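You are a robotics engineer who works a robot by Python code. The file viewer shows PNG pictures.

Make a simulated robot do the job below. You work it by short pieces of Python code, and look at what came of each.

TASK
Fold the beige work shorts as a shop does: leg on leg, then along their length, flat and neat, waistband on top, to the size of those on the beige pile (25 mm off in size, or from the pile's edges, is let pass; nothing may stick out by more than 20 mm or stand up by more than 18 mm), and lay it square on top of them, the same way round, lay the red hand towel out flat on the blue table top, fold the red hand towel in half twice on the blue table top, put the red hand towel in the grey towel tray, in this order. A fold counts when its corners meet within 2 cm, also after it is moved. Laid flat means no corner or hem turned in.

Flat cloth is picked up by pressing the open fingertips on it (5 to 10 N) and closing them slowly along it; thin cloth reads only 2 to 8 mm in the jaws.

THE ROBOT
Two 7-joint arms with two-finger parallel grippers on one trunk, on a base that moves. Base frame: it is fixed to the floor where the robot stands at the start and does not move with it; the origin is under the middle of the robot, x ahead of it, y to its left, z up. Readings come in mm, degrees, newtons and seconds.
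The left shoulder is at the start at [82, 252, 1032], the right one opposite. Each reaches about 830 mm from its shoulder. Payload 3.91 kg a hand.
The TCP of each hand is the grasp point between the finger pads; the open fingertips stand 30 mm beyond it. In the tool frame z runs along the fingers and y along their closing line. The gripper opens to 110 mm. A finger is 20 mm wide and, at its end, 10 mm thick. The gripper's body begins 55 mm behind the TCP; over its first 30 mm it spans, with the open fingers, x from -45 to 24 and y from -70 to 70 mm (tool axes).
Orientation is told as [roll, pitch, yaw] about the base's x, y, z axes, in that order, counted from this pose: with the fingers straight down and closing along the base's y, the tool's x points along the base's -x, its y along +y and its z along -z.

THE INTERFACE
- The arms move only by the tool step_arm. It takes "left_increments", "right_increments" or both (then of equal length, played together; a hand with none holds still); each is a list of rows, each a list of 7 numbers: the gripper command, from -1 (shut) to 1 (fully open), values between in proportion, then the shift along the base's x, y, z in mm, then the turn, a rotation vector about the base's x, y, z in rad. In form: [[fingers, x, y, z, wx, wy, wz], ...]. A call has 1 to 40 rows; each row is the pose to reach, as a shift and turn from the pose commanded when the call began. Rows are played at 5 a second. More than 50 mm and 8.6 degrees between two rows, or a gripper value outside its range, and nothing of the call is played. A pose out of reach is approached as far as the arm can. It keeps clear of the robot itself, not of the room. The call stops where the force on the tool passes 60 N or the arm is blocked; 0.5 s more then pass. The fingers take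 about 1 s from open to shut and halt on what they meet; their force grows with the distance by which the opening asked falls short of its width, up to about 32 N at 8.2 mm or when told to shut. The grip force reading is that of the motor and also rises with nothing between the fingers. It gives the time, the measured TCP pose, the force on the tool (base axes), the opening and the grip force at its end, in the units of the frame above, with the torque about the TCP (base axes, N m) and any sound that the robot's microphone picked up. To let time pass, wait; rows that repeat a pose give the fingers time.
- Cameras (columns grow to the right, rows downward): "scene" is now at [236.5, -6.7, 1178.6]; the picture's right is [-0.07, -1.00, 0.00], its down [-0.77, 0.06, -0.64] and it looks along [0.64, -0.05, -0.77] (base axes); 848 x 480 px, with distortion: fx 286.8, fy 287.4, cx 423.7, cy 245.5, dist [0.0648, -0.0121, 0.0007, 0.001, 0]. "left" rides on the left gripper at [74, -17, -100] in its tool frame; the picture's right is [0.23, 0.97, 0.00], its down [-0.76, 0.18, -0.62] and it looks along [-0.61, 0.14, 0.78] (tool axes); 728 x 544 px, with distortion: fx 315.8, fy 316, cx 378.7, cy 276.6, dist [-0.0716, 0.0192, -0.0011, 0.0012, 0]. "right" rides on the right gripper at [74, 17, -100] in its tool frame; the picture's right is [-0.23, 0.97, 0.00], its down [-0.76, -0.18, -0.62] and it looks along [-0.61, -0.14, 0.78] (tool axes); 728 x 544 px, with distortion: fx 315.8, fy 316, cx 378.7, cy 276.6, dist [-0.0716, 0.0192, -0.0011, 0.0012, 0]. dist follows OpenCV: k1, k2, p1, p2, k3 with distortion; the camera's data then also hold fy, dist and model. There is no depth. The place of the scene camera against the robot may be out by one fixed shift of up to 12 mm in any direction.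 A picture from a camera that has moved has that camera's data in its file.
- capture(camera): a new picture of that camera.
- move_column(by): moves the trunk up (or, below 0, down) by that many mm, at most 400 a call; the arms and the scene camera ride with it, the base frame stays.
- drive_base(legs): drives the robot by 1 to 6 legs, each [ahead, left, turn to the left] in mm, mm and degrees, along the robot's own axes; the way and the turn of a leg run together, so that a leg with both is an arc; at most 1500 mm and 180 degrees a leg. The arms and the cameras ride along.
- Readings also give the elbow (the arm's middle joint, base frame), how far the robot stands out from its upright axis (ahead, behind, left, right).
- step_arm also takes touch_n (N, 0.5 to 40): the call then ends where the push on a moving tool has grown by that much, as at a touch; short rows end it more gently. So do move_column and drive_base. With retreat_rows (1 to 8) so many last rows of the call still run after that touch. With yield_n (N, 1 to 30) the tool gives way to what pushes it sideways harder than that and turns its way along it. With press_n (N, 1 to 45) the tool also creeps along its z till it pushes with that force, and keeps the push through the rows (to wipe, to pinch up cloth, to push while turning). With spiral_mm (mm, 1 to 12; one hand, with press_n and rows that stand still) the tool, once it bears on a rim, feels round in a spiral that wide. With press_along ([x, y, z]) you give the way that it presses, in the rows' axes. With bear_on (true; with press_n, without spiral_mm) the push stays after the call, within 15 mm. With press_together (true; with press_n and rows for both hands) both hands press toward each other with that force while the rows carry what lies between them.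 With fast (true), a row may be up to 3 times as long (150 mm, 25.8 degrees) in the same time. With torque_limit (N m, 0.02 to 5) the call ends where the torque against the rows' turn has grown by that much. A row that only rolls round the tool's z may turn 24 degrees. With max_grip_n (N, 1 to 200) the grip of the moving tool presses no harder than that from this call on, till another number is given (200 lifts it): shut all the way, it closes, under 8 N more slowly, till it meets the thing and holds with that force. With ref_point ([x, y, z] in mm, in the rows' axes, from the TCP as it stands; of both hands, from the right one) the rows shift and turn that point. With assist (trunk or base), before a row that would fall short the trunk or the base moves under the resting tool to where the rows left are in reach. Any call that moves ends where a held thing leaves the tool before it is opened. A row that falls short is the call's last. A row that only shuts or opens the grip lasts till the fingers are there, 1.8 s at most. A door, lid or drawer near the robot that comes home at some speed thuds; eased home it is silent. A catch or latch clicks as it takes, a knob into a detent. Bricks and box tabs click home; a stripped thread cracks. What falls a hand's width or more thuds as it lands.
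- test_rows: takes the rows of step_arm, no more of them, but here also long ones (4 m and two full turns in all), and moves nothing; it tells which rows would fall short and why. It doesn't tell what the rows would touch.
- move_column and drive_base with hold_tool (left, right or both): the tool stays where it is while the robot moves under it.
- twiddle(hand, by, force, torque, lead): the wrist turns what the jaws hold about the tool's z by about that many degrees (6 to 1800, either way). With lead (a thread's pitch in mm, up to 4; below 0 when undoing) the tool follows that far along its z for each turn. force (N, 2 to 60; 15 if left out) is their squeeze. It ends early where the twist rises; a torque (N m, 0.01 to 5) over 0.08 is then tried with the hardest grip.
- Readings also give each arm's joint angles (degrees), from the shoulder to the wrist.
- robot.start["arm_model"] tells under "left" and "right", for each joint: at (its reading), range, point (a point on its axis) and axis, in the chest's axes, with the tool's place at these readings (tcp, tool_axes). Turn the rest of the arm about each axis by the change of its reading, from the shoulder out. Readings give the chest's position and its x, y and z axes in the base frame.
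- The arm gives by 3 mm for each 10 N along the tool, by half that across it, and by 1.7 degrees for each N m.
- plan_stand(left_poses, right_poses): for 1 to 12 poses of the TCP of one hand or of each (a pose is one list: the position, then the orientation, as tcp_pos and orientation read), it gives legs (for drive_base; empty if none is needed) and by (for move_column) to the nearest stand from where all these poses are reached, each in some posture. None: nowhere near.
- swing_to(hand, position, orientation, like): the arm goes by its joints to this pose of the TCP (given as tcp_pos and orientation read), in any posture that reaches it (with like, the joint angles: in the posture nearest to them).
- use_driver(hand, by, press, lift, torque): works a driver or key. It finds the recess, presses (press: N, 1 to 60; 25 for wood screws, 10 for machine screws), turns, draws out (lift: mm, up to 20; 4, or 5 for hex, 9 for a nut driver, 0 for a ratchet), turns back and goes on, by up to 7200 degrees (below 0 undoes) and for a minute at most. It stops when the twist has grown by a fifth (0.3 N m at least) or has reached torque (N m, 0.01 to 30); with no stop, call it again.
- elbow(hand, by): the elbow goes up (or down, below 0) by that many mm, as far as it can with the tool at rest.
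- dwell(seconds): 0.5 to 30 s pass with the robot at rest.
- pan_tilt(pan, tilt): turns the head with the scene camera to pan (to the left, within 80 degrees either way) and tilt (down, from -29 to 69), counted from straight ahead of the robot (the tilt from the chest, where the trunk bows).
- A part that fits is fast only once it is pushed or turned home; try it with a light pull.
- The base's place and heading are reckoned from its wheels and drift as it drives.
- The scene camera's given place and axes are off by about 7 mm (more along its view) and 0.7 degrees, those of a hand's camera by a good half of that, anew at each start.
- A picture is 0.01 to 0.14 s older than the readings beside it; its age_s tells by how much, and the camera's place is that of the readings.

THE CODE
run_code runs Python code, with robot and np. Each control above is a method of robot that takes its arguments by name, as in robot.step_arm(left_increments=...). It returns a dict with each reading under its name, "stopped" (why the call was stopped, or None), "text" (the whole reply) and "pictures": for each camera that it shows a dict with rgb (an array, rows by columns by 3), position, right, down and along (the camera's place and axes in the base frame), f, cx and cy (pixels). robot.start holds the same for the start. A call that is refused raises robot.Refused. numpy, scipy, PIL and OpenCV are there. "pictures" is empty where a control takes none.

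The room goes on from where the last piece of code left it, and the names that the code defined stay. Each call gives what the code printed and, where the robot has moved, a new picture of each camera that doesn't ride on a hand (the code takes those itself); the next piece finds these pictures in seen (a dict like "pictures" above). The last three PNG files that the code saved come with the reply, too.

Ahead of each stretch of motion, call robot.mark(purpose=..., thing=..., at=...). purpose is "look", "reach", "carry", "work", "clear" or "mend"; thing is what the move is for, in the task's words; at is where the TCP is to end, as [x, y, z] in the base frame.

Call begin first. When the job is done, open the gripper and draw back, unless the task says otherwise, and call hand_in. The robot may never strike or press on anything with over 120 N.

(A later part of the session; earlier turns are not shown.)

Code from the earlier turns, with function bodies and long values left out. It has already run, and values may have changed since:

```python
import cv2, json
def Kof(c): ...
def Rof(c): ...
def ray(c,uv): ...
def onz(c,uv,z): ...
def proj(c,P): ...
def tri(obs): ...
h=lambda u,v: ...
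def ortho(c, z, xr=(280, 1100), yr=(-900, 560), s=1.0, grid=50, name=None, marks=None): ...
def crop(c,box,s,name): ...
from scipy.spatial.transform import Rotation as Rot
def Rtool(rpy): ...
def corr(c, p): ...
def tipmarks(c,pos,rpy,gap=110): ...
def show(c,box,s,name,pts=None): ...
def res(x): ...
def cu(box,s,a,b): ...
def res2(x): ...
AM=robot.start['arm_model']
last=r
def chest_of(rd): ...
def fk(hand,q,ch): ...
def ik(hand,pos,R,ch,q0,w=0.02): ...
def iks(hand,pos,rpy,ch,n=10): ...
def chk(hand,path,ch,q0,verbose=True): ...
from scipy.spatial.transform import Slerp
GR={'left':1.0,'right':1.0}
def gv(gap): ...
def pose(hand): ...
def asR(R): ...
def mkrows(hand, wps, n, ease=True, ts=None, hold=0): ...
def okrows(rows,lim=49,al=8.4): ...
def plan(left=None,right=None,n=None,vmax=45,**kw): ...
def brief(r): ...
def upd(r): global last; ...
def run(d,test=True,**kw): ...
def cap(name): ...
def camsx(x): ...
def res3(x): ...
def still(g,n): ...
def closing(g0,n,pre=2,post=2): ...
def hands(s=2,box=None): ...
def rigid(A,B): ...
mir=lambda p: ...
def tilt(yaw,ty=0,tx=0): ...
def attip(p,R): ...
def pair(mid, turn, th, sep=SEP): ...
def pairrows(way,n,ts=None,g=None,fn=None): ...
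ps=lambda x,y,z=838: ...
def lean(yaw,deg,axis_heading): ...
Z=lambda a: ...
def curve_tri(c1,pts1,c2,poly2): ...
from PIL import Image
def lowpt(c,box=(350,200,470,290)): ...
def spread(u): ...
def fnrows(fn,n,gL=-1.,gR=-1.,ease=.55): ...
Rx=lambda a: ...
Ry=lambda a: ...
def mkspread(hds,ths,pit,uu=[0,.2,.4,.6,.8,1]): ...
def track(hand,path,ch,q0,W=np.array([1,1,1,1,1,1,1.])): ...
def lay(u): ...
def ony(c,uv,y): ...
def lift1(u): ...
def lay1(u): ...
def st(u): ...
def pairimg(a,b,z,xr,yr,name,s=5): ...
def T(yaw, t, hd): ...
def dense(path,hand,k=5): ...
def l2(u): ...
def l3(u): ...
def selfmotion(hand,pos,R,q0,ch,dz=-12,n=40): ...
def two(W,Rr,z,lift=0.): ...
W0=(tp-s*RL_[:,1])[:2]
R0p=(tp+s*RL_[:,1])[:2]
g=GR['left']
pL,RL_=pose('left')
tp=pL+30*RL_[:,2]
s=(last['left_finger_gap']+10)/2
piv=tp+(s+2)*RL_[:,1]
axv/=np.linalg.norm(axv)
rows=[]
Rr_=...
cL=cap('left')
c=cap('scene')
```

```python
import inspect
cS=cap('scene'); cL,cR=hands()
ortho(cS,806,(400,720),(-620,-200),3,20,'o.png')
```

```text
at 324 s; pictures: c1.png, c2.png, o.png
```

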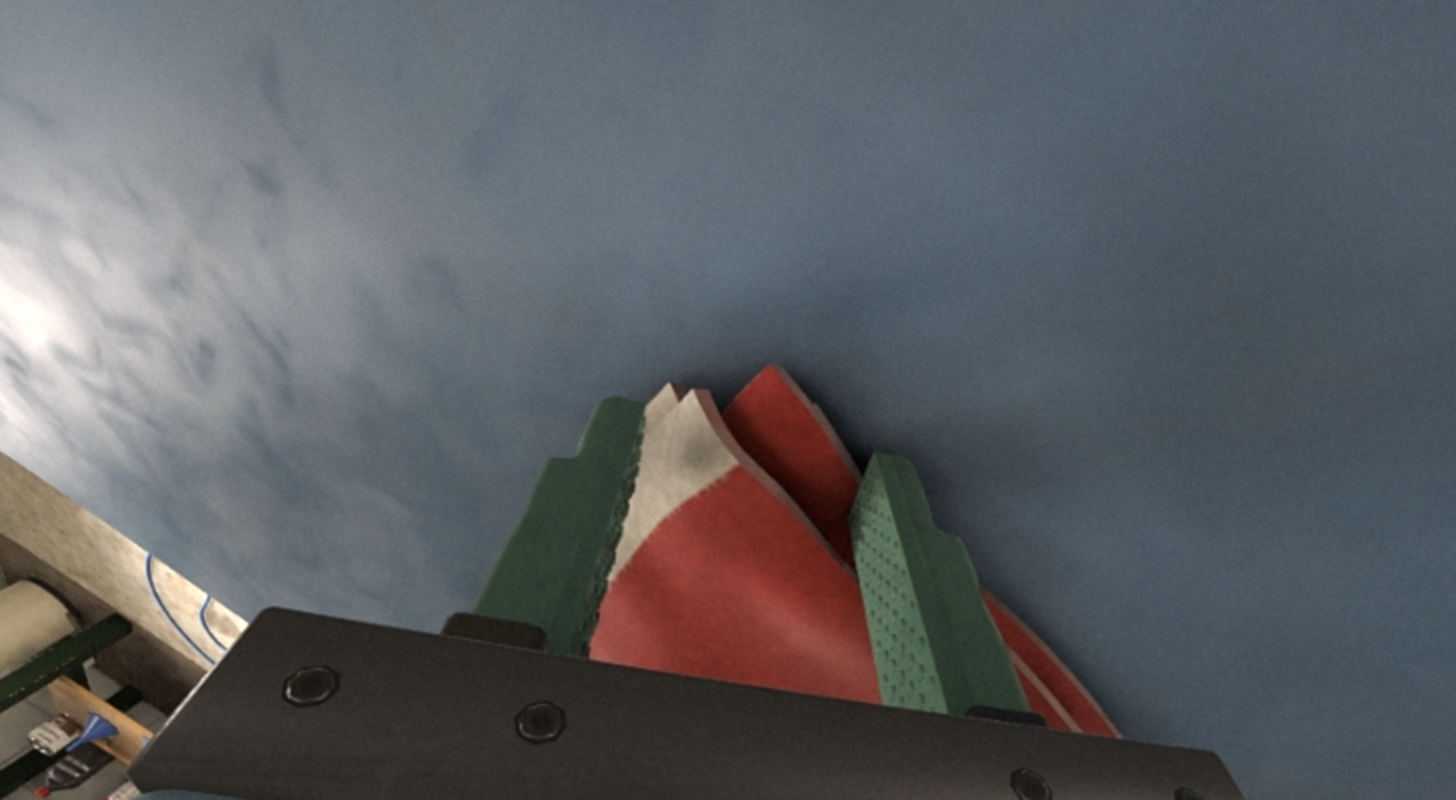

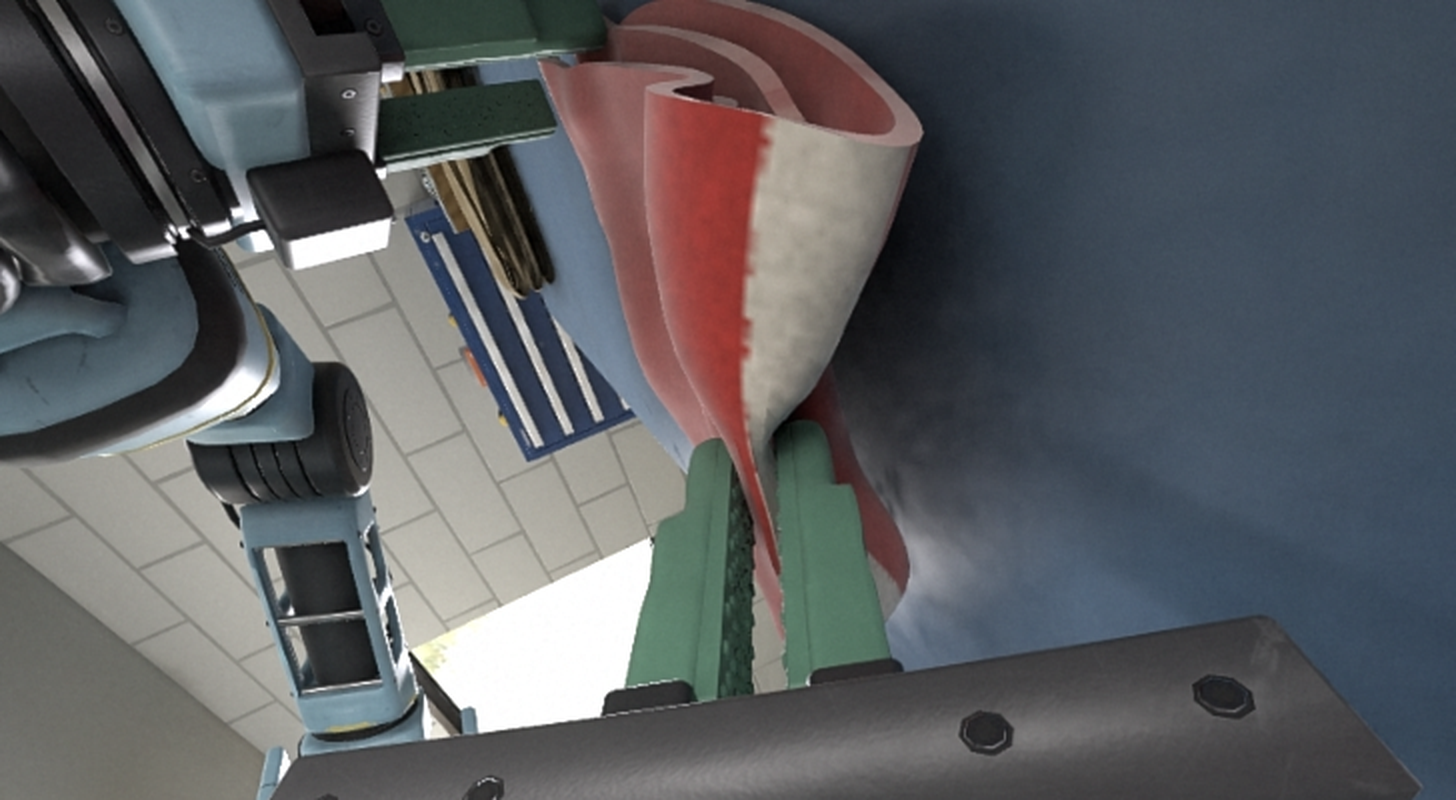

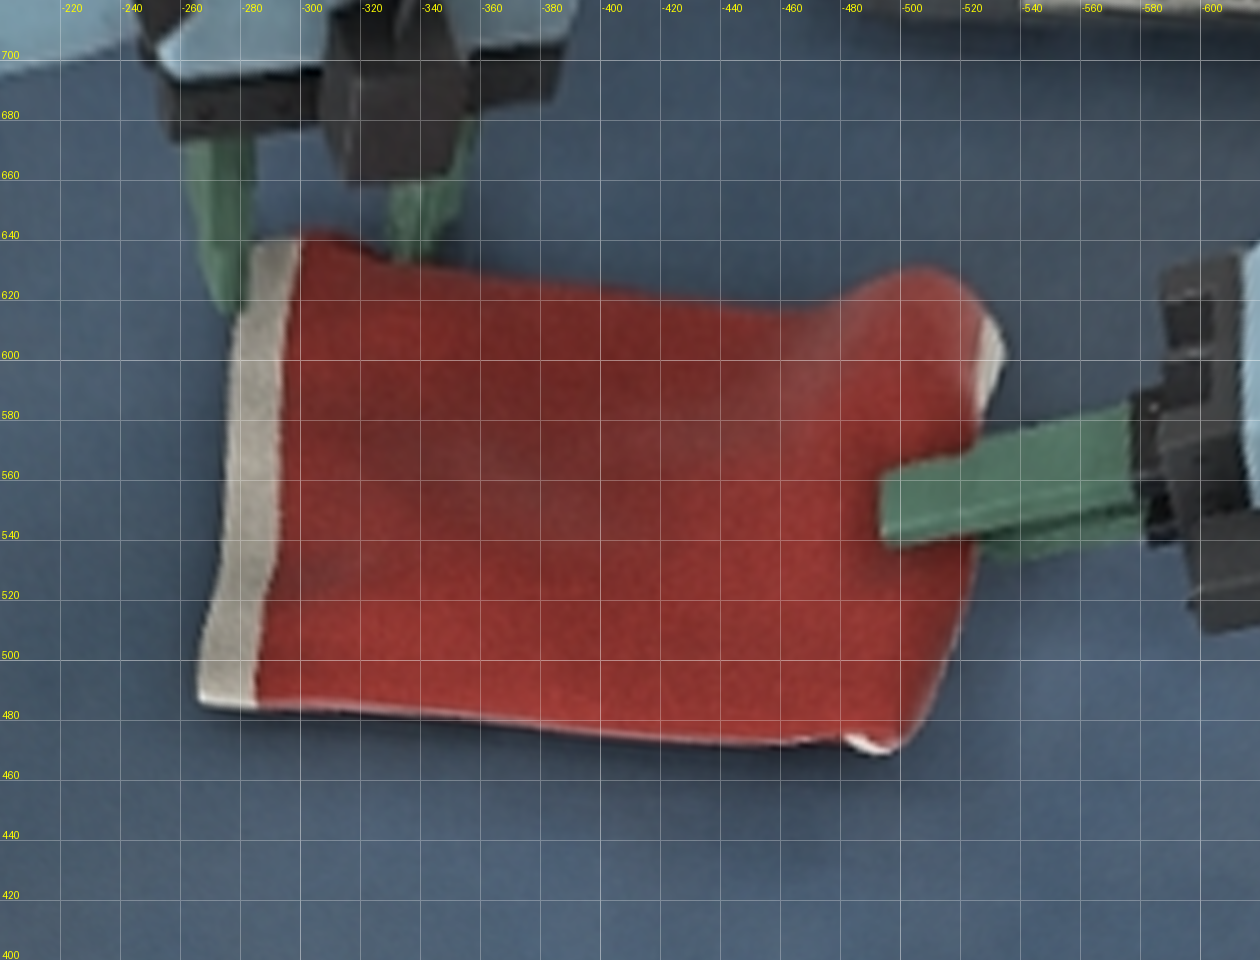

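```python
cL0,cR0,cS0=cL,cR,cS
ortho(cL,806,(560,700),(-380,-240),6,10,'o0.png')
pR,RR_=pose('right'); tip=pR+30*RR_[:,2]; print(tip, cS['position'])
R1=Z(-5)@RR_
tip1=tip+np.array([-1,-15,-8.])
robot.mark(purpose='mend',thing='red hand towel: line up the two halves of fold 2',at=[float(v) for v in attip(tip1,R1)])
d=plan(right=[(attip(tip1,R1),R1,-1)],n=6,hold=2)
print(robot.test_rows(**d)['text'])
```

```text
[ 527.5 -494.1  846.7] [ 296.1 -408.6 1309.9]
every row is in reach
at 324 s; pictures: scene, o0.png
```

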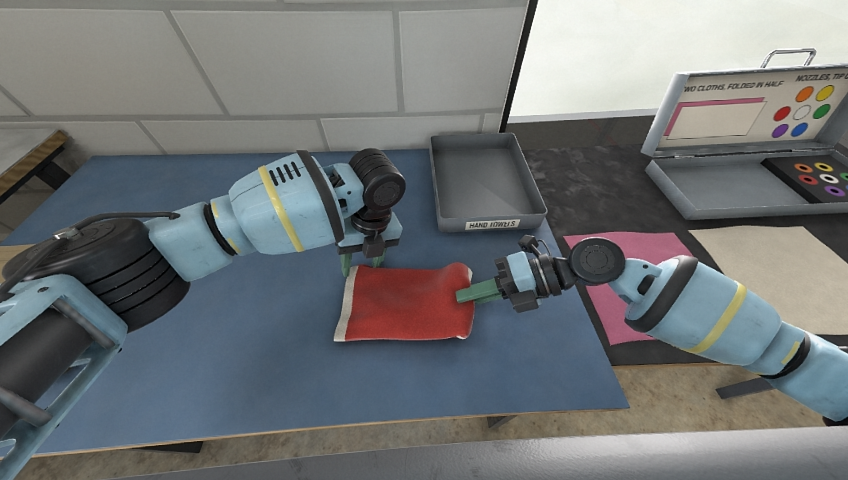

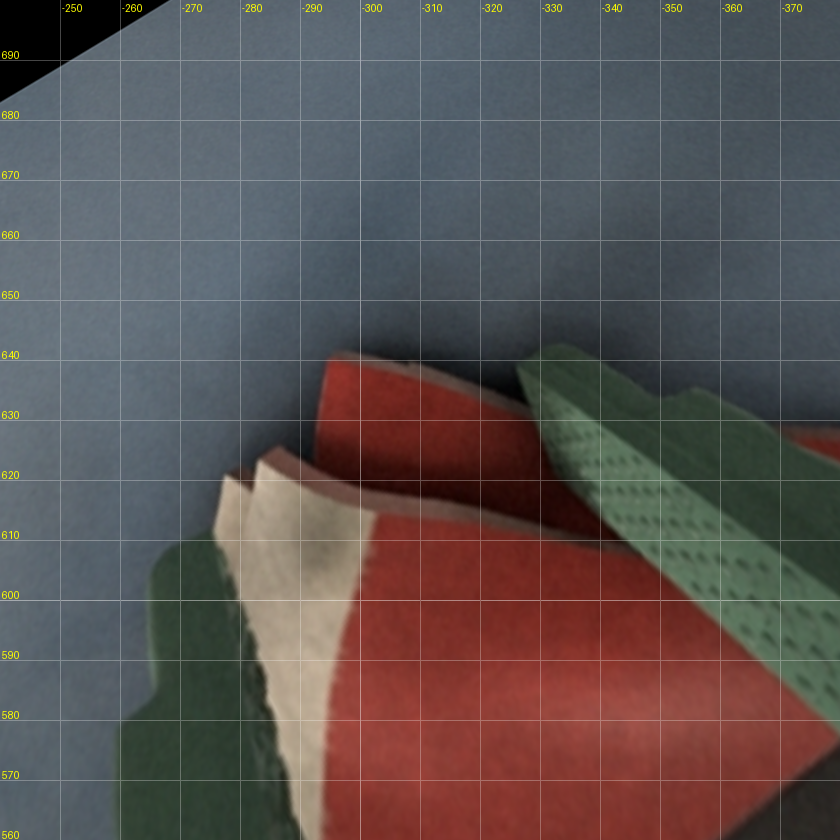

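```python
run(d,test=False)
cS=cap('scene'); cL=cap('left'); cR=cap('right')
ortho(cL,806,(560,700),(-380,-240),6,10,'o0.png')
ortho(cS,806,(400,720),(-620,-200),3,20,'o.png')
show(cR,(0,0,728,400),2,'c2.png')
```

```text
t 325.2 stopped None
  left [625.2, -315.4, 842.7] [-16.9, 0.0, -160.2] F [-0.5, -0.1, 4.3] gap 51.8 gf 0.0 q [94, 14, -83, 78, 68, -105, -96]
  right [523.8, -536.1, 851.0] [-64.2, -0.2, 175.0] F [0.6, 1.4, -1.1] gap 7.9 gf 31.1 q [53, 53, -52, 110, 109, -44, -157]
  > right joints allow a turn about the tool's z of: [360.0, -20.0]
at 325 s; pictures: scene, o0.png, o.png, c2.png
```

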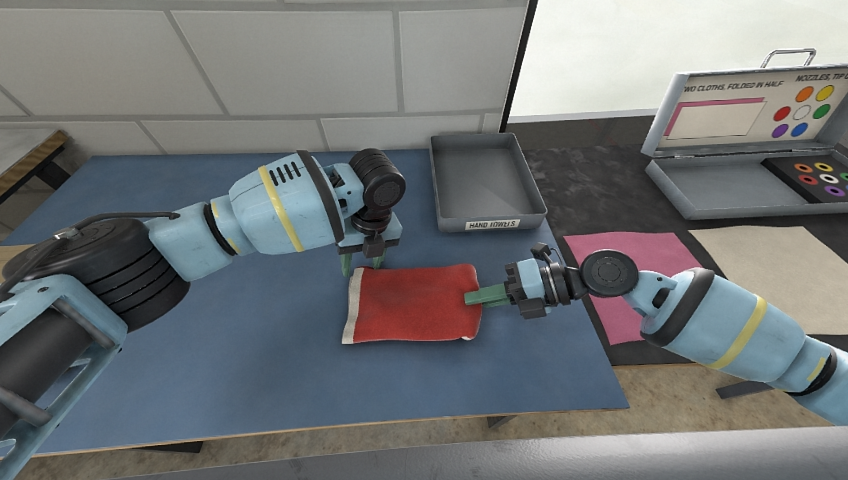

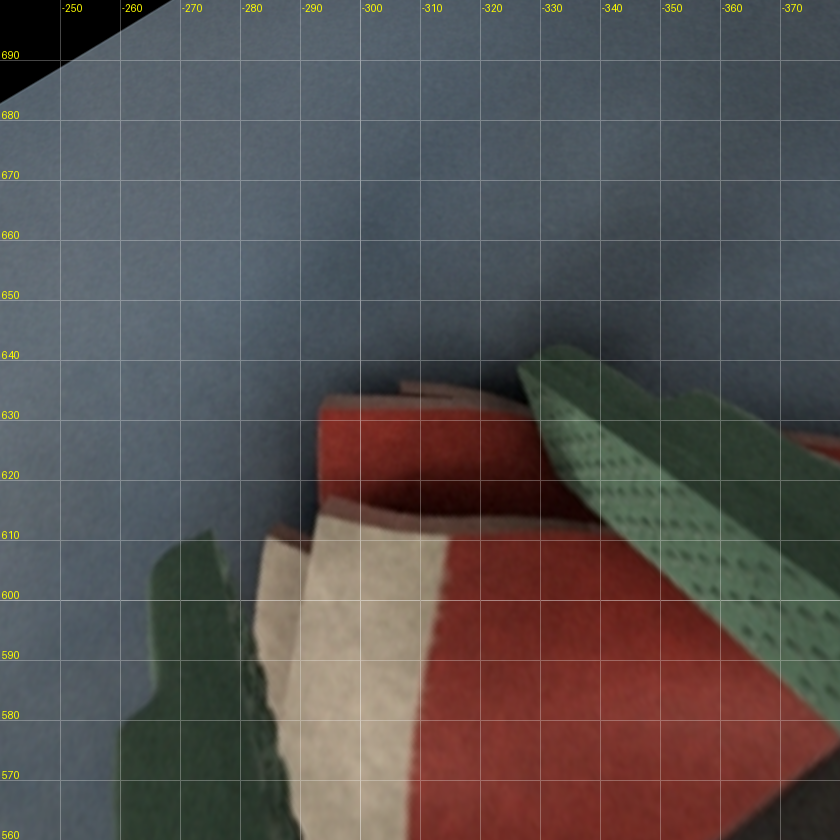

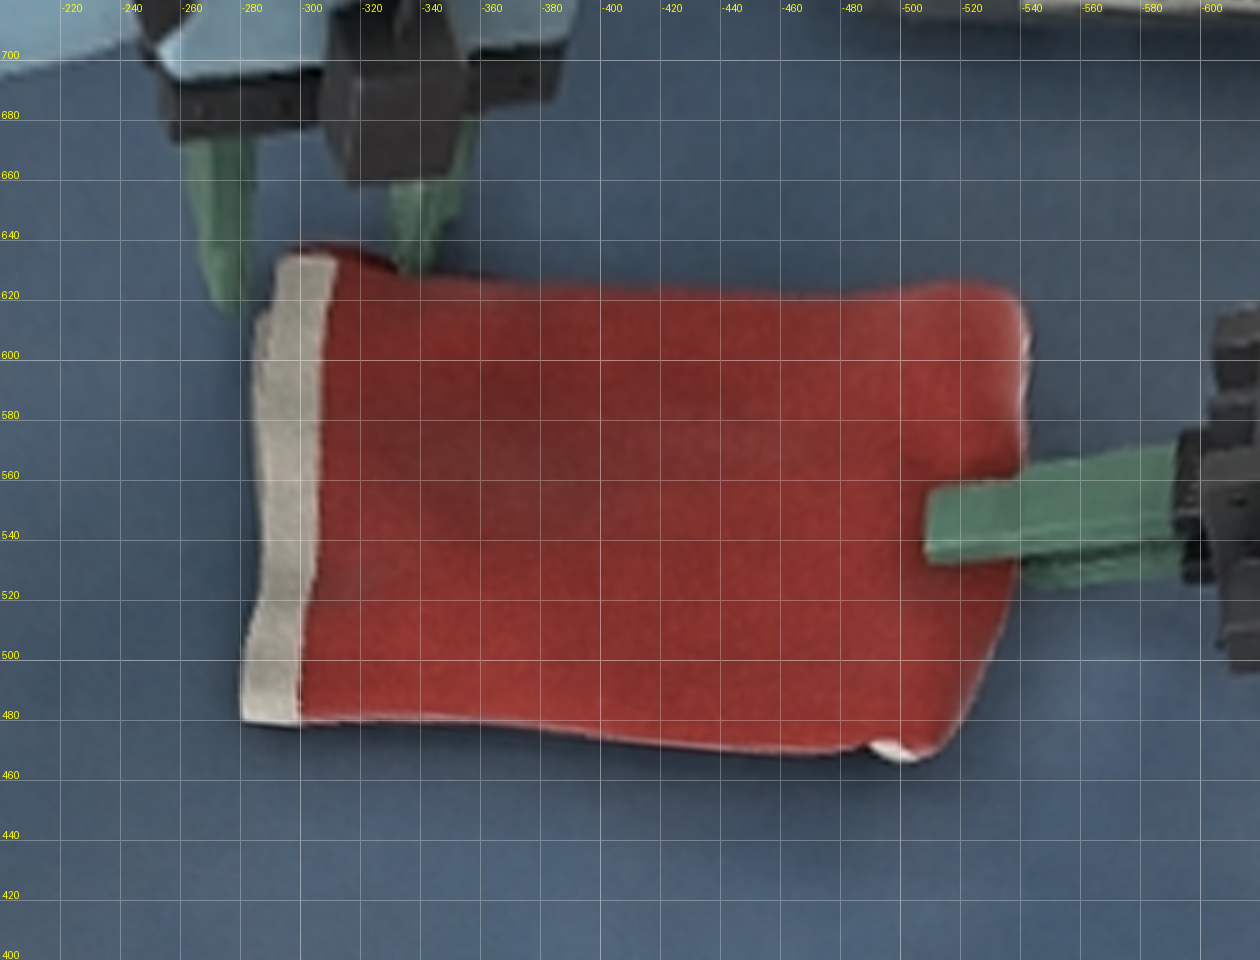

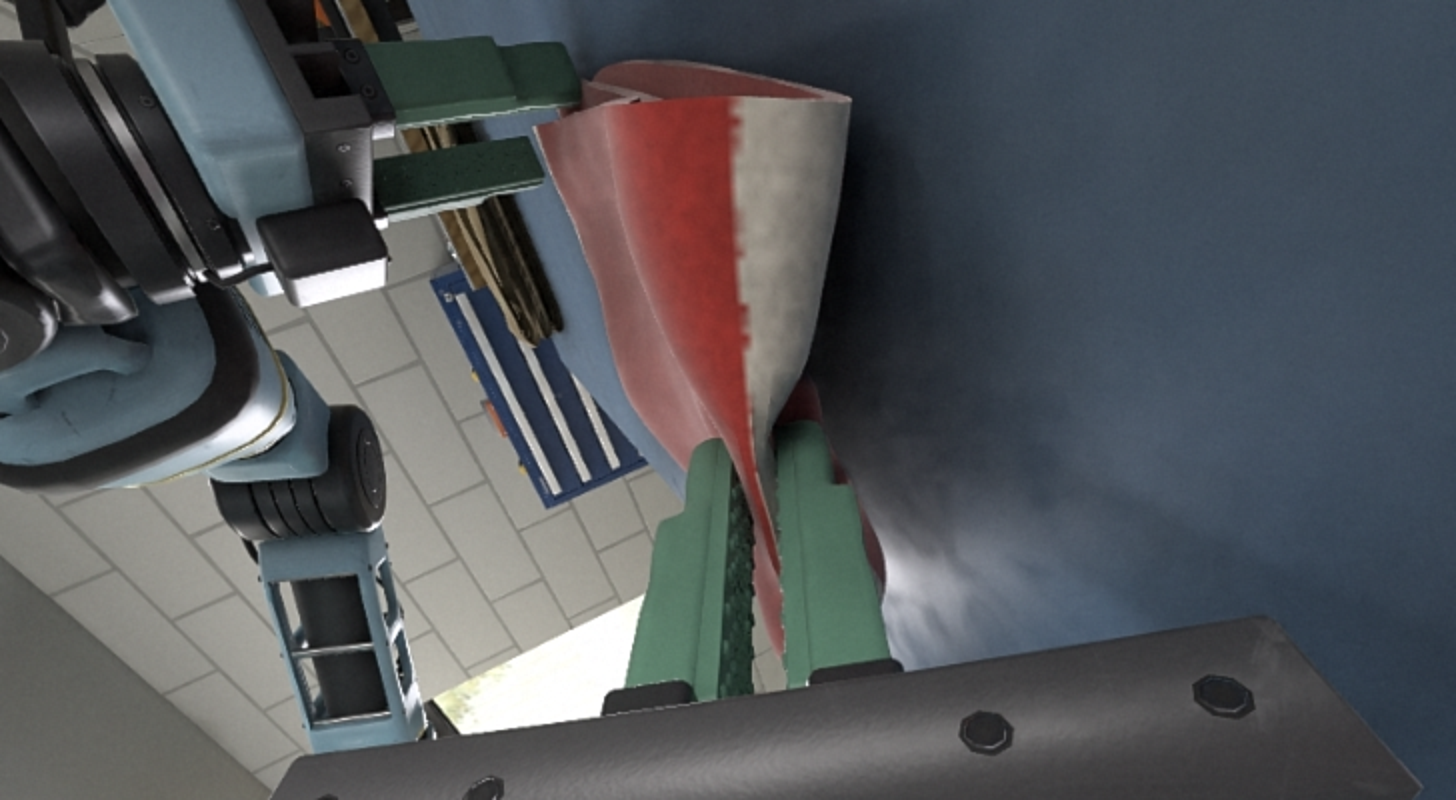

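```python
pL,RL=pose('left'); print(RL.round(2), cL['position'])
def apex(p,R,g):  # leading (pad) edge of the lower finger
    dn=R[:,1] if R[2,1]<0 else -R[:,1]
    return p+30*R[:,2]+g/2*dn
def atapex(a,R,g):
    dn=R[:,1] if R[2,1]<0 else -R[:,1]
    return np.array(a,float)-30*R[:,2]-g/2*dn
for yaw in (180,):
    Rs=T(yaw-5,57,-95)
    print(Rs.round(2))
    pp=atapex([600,-250,822],Rs,36); print(pp)
    wps=[(pL+[0,2,22],RL,gv(50)),(pp+[4,-10,22],Slerp([0,1],Rot.from_matrix([RL,Rs]))(.7).as_matrix(),gv(40)),(pp,Rs,gv(36))]
    d=plan(left=wps,vmax=25); print(len(d['left_increments'])); print(robot.test_rows(**d)['text'])
    try: print(track('left',dense([(w[0],w[1]) for w in wps],'left',5),chest_of(last),last['left_joint angles']))
    except Exception as e: print('ERR',e)
```

```text
[[ 0.9  0.3 -0.1]
 [ 0.3 -0.9  0.3]
 [ 0.  -0.3 -1. ]] [ 698.7 -301.4  941.9]
[[ 1.  -0.1 -0.1]
 [-0.1 -0.5 -0.8]
 [-0.   0.8 -0.5]]
[ 601.3 -234.7  853.4]
13
every row is in reach
[[  94.5   14.5  -82.6   78.6   68.7 -105.   -96.1]
 [  94.9   14.7  -82.5   79.    69.1 -105.4  -95.9]
 [  95.3   14.8  -82.4   79.4   69.6 -105.7  -95.7]
 [  95.8   15.   -82.4   79.7   70.  -106.   -95.6]
 [  96.2   15.1  -82.3   80.1   70.4 -106.4  -95.4]
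 [  93.9   23.   -78.4   88.5   71.8  -99.5  -99. ]
 [  90.8   30.3  -74.3   94.7   74.   -91.9 -104.5]
 [  86.9   36.9  -69.9   98.8   77.7  -84.1 -111.9]
 [  82.2   42.6  -65.3  100.7   83.5  -76.5 -121.4]
 [  76.8   47.1  -60.4  100.6   91.6  -70.3 -133.2]
 [  74.2   47.8  -58.6   99.4   95.2  -67.9 -139. ]
 [  71.5   48.2  -56.7   97.8   99.2  -66.1 -145.2]
 [  68.7   48.2  -54.6   95.9  103.4  -65.  -151.6]
 [  66.    47.8  -52.5   93.7  107.7  -64.8 -158.1]
 [  63.5   47.   -50.2   91.2  111.9  -65.3 -164.6]]
at 325 s; pictures: scene
```

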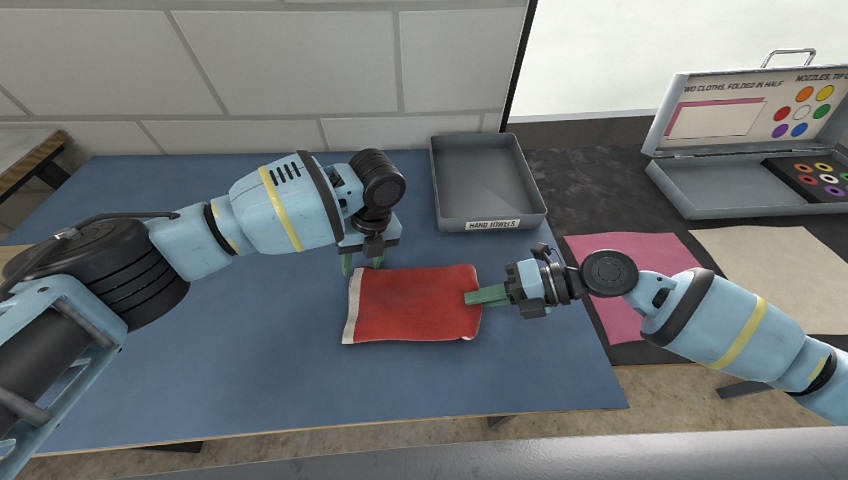

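```python
print(AM['left']['range'])
Rs=T(186,57,-84)
pp=atapex([598,-256,820],Rs,36); print(pp)
wps=[(pL+[0,3,22],RL,gv(50)),(pp+[5,-10,22],Slerp([0,1],Rot.from_matrix([RL,Rs]))(.7).as_matrix(),gv(40)),(pp,Rs,gv(36))]
print(track('left',dense([(w[0],w[1]) for w in wps],'left',5),chest_of(last),last['left_joint angles'])[-1])
robot.mark(purpose='mend',thing='red hand towel: take the white corner by its hem',at=[float(v) for v in pp])
run(plan(left=wps,vmax=25))
cS=cap('scene'); cL=cap('left'); cR=cap('right')
ortho(cS,806,(400,720),(-620,-200),3,20,'o.png')
show(cL,(0,0,728,400),2,'c1.png')
```

```text
[[-66.0, 170.0], [-23.0, 147.0], [-147.0, 147.0], [2.0, 144.0], [-164.0, 164.0], [-115.0, 115.0], [-172.0, 172.0]]
[ 596.4 -240.7  851.4]
[  60.1   51.1  -51.2   99.6  107.1  -51.9 -153.8]
t 329.0 stopped None
  left [596.8, -241.1, 849.5] [56.8, 0.1, -174.1] F [-0.6, 0.4, 0.1] gap 35.8 gf 0.1 q [63, 52, -56, 100, 109, -50, -155]
  right [523.9, -536.0, 851.5] [-64.2, -0.2, 175.0] F [0.3, 0.4, -0.9] gap 7.9 gf 31.6 q [53, 53, -52, 110, 109, -44, -156]
  > left joints allow a turn about the tool's z of: [20.0, -360.0]
at 329 s; pictures: scene, o.png, c1.png
```

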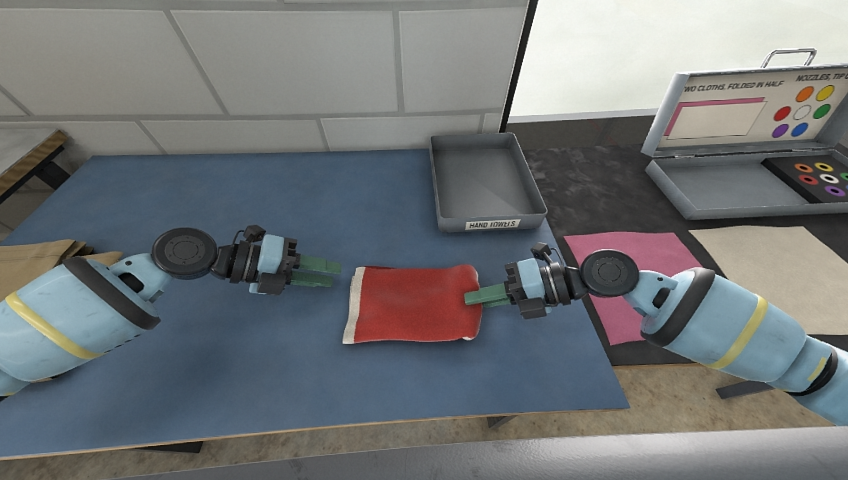

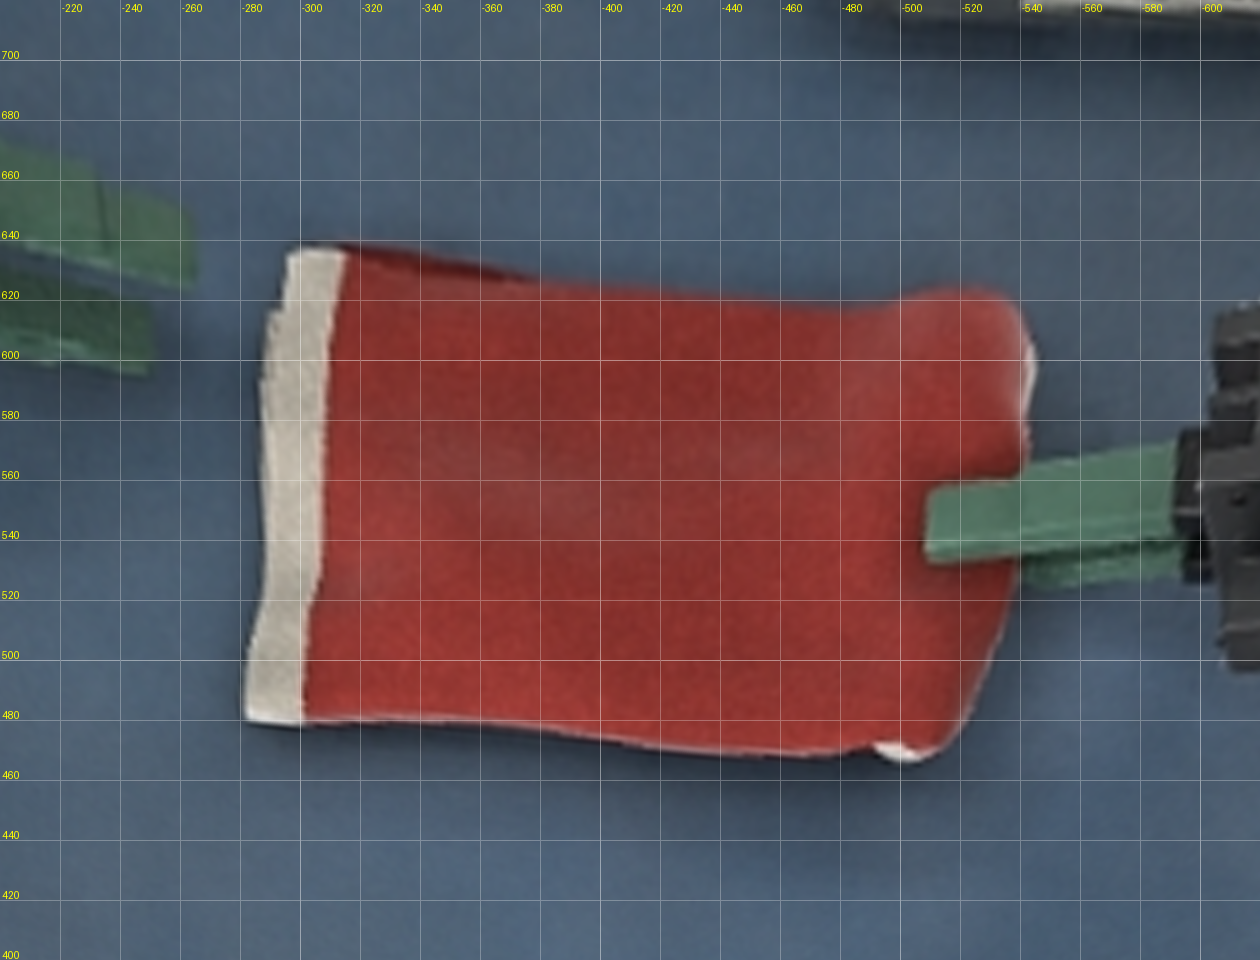

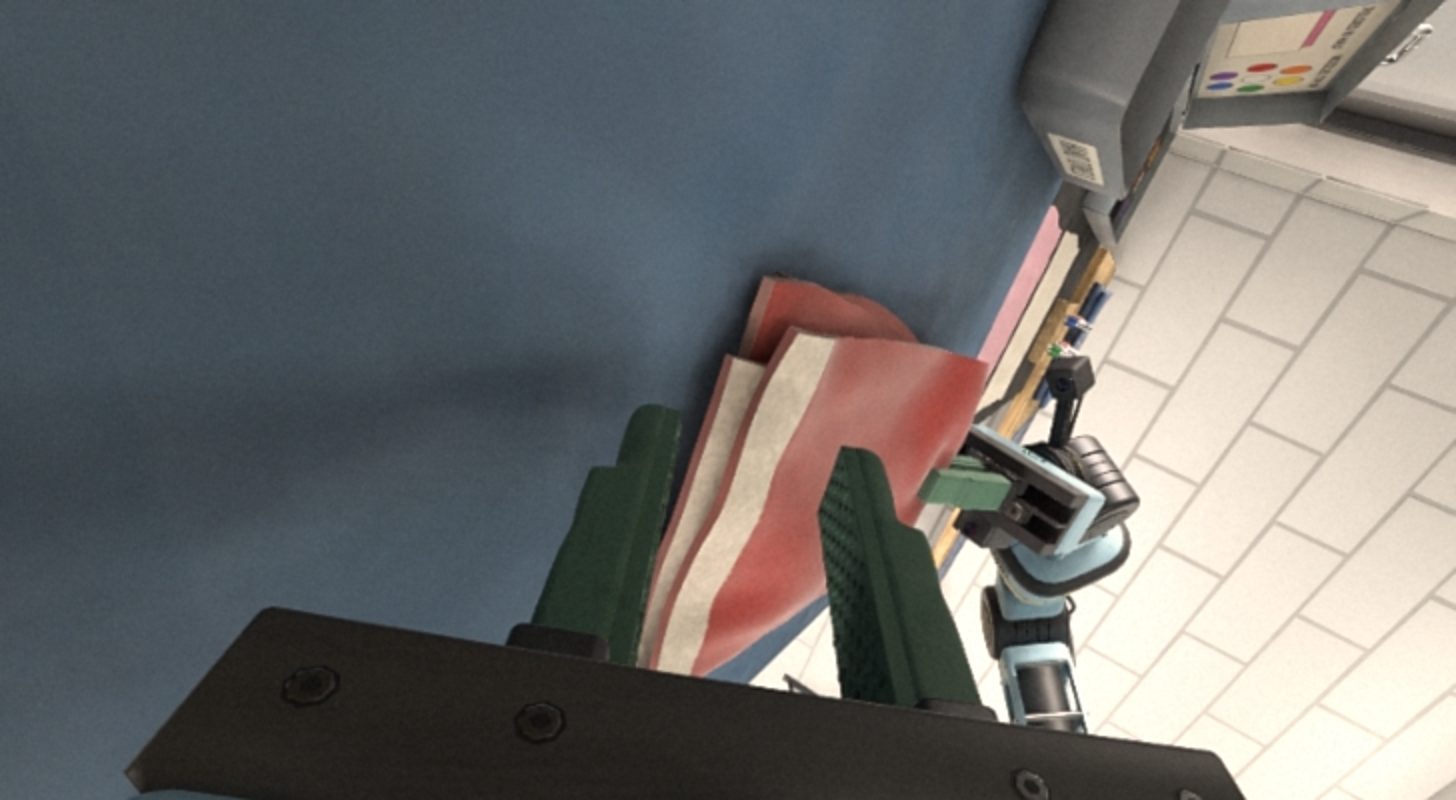

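```python
def rect(c,center,right,up,W,H,s,name):
    # fronto-parallel resample on a plane
    center=np.array(center,float);right=np.array(right,float);up=np.array(up,float)
    a=(np.arange(int(W*s))+.5)/s-W/2; b=H/2-(np.arange(int(H*s))+.5)/s
    P=center+a[None,:,None]*right+b[:,None,None]*up
    uv=proj(c,P.reshape(-1,3)).reshape(len(b),len(a),2).astype(np.float32)
    o=cv2.remap(np.ascontiguousarray(c['rgb']),uv[...,0],uv[...,1],cv2.INTER_CUBIC); Image.fromarray(o).save(name); return o
bL=(310,110,480,350); show(cL,bL,5,'c1.png')
bS=(335,255,395,355); show(cS,bS,10,'c2.png')
print(cL['position'])
ortho(cL,808,(480,680),(-400,-240),5,10,'o.png')
```

```text
[ 660.6 -141.4  889.5]
at 329 s; pictures: c1.png, c2.png, o.png
```

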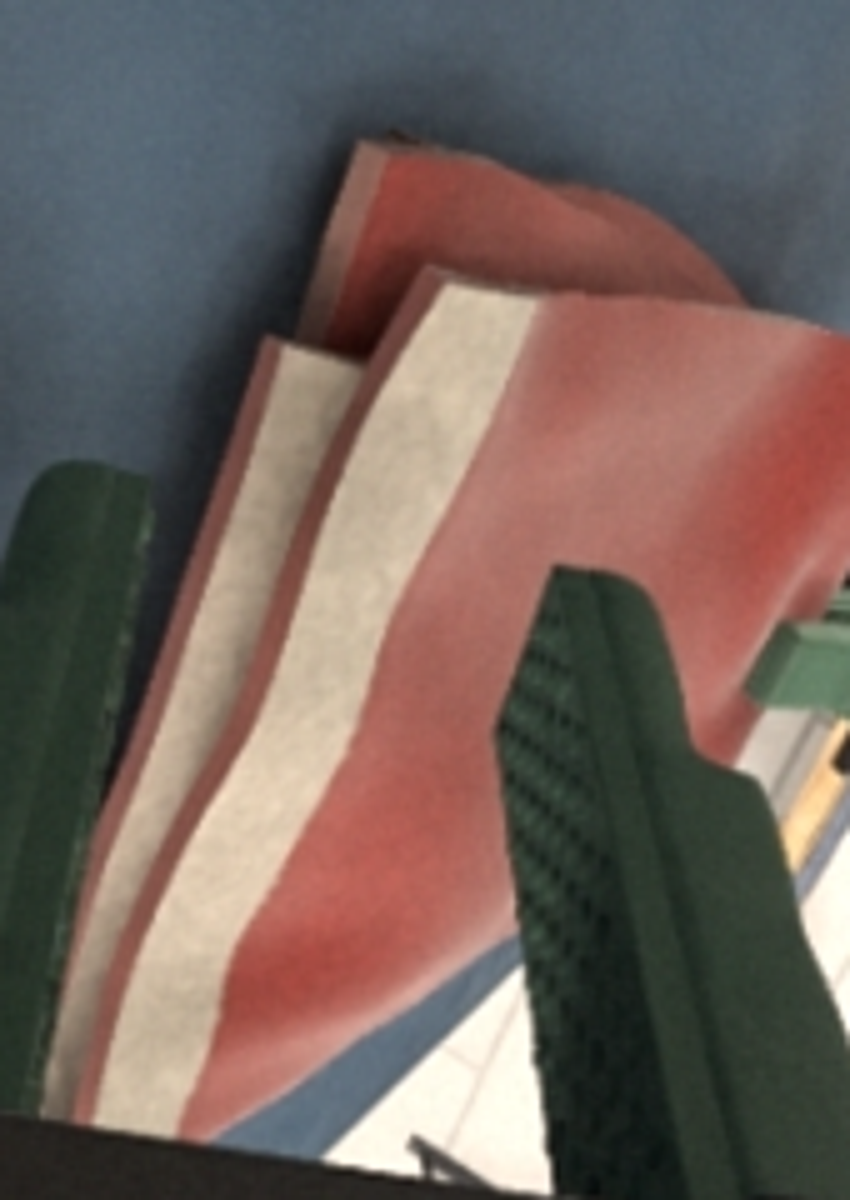

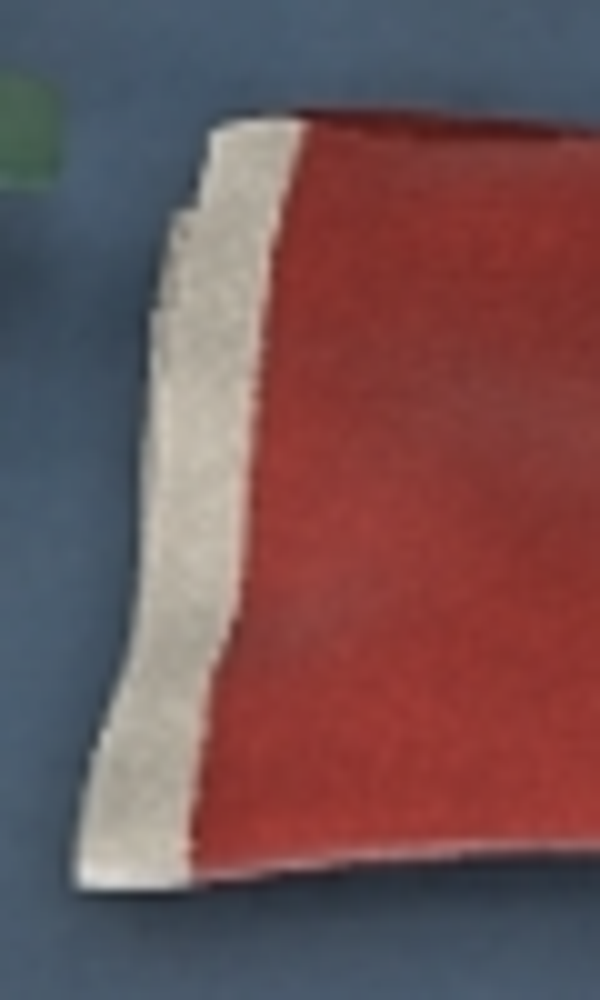

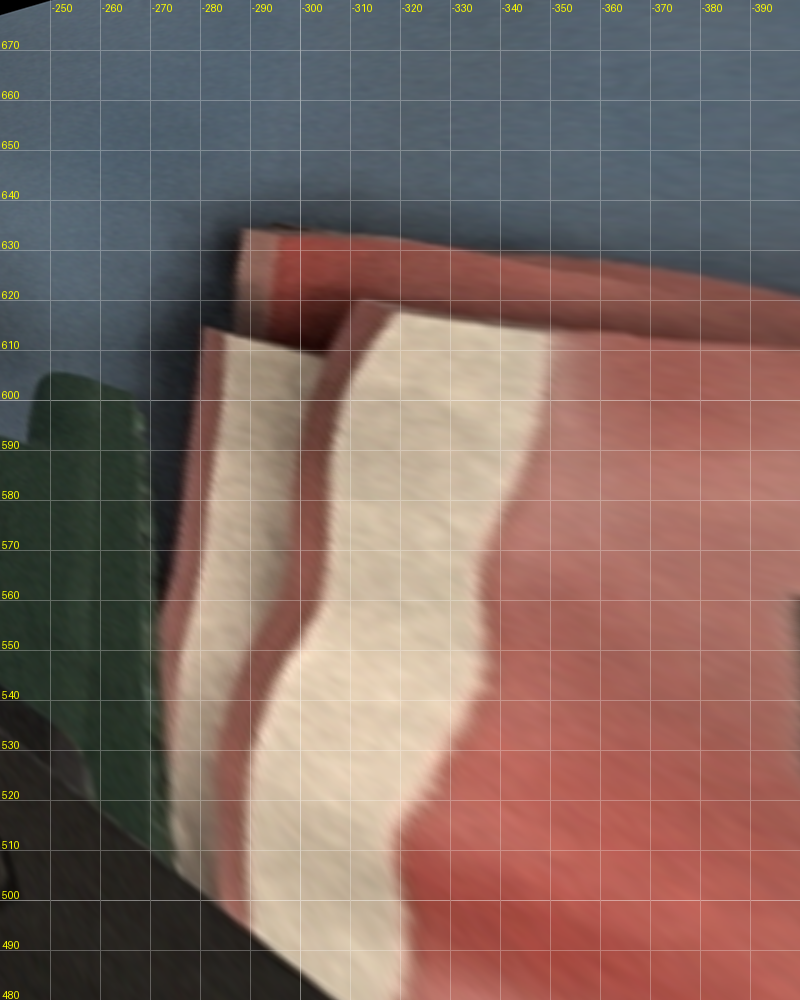

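```python
pL,RL=pose('left'); g=last['left_finger_gap']
a=apex(pL,RL,g); dn=RL[:,1] if RL[2,1]<0 else -RL[:,1]; print(a,dn)
P=[a+s*10*RL[:,0]+k*10*dn for s in(1,-1) for k in (0,1)]
P+= [a-g*dn+s*10*RL[:,0]-k*10*dn for s in(1,-1) for k in (0,1)]
show(cL,bL,5,'c1.png',pts=proj(cL,np.array(P)))
bS2=(300,245,380,305); show(cS,bS2,12,'c2.png',pts=proj(cS,np.array(P)))
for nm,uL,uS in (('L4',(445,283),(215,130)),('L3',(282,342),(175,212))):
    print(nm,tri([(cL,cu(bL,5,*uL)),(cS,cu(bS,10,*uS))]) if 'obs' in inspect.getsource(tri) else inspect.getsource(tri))
```

```text
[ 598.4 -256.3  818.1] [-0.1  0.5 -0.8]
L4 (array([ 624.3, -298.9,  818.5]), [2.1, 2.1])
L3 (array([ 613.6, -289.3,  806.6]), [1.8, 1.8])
at 329 s; pictures: c1.png, c2.png
```

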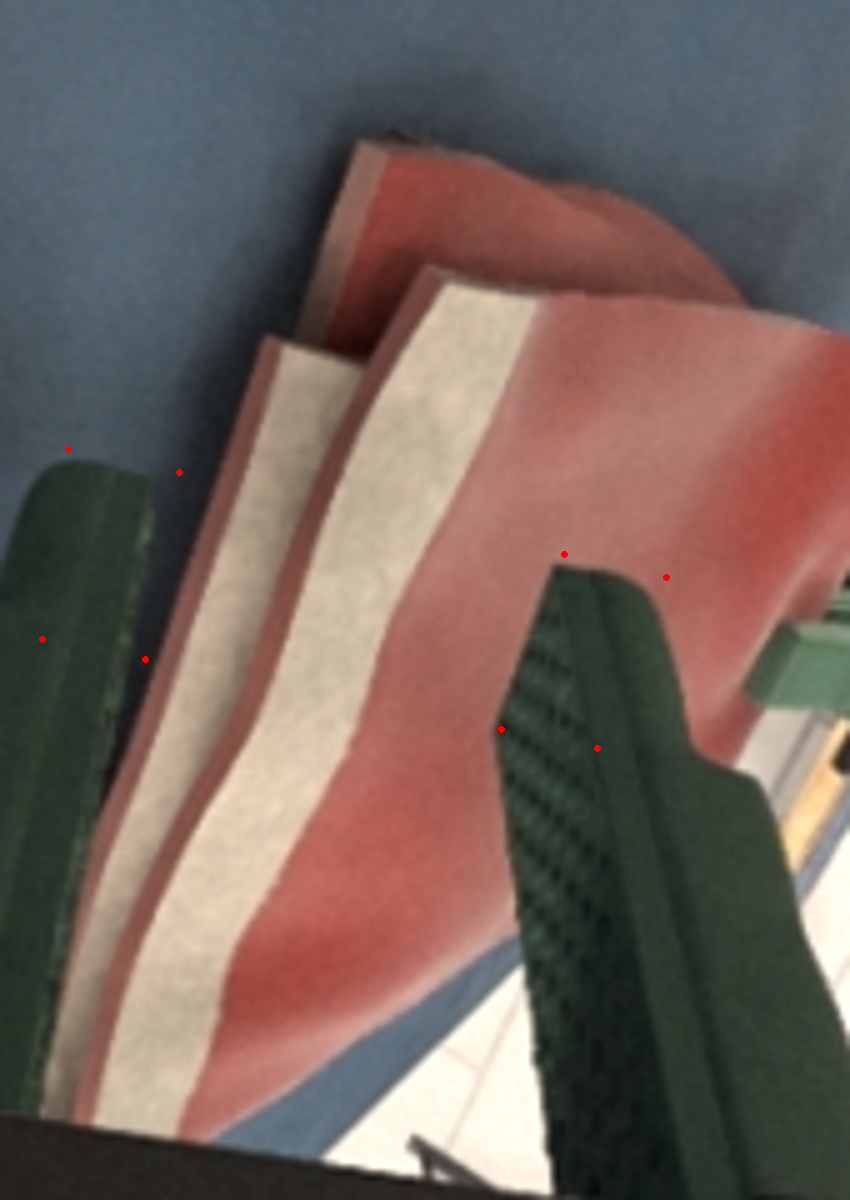

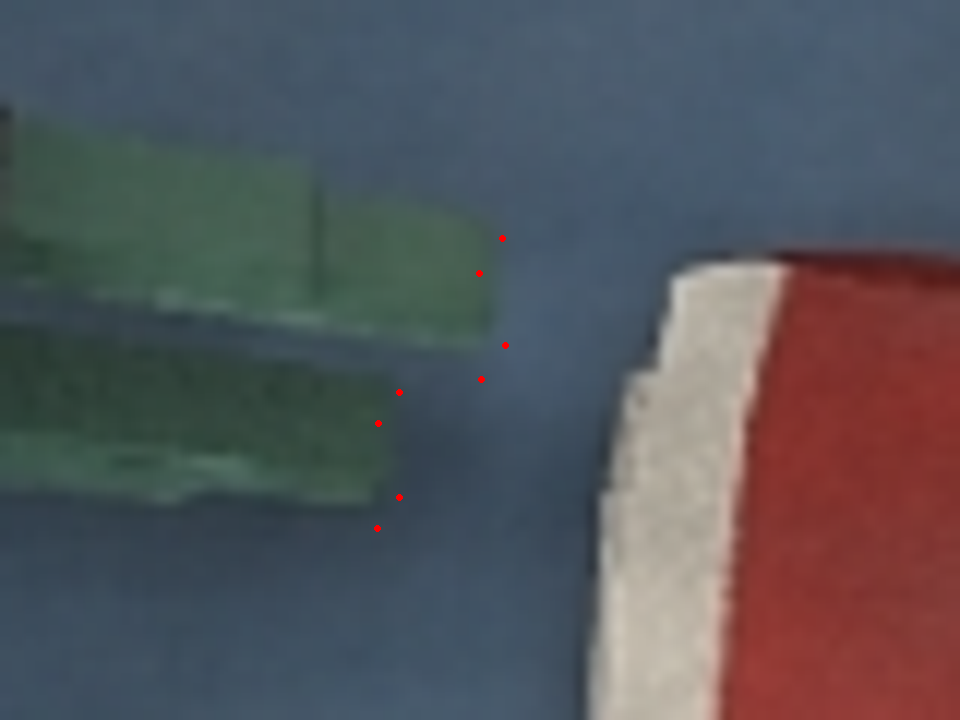

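```python
Rs=T(180,57,-90)
pp=atapex([596,-294,819],Rs,36); print(pp)
print(track('left',dense([(pp,Rs)],'left',5),chest_of(last),last['left_joint angles'])[-1])
run(plan(left=[(pp,Rs,gv(36))],n=5,hold=1))
cS=cap('scene'); cL=cap('left')
pL,RL=pose('left'); print(apex(pL,RL,36))
bL=(290,110,460,350);show(cL,bL,5,'c1.png'); bS2=(315,245,395,305); show(cS,bS2,12,'c2.png')
```

```text
[ 596.  -278.6  850.4]
[  66.1   46.6  -57.7   96.8  108.2  -53.6 -155.7]
t 330.4 stopped None
  left [595.0, -278.8, 850.7] [57.3, 0.1, -179.8] F [-0.7, 0.2, 0.2] gap 35.8 gf 0.0 q [66, 47, -57, 97, 108, -53, -156]
  right [524.0, -536.1, 851.5] [-64.2, -0.2, 175.0] F [0.4, 0.6, -1.0] gap 7.9 gf 31.1 q [53, 53, -52, 110, 109, -44, -156]
  > left joints allow a turn about the tool's z of: [20.0, -360.0]
[ 595.1 -294.3  819.3]
at 330 s; pictures: scene, c1.png, c2.png
```

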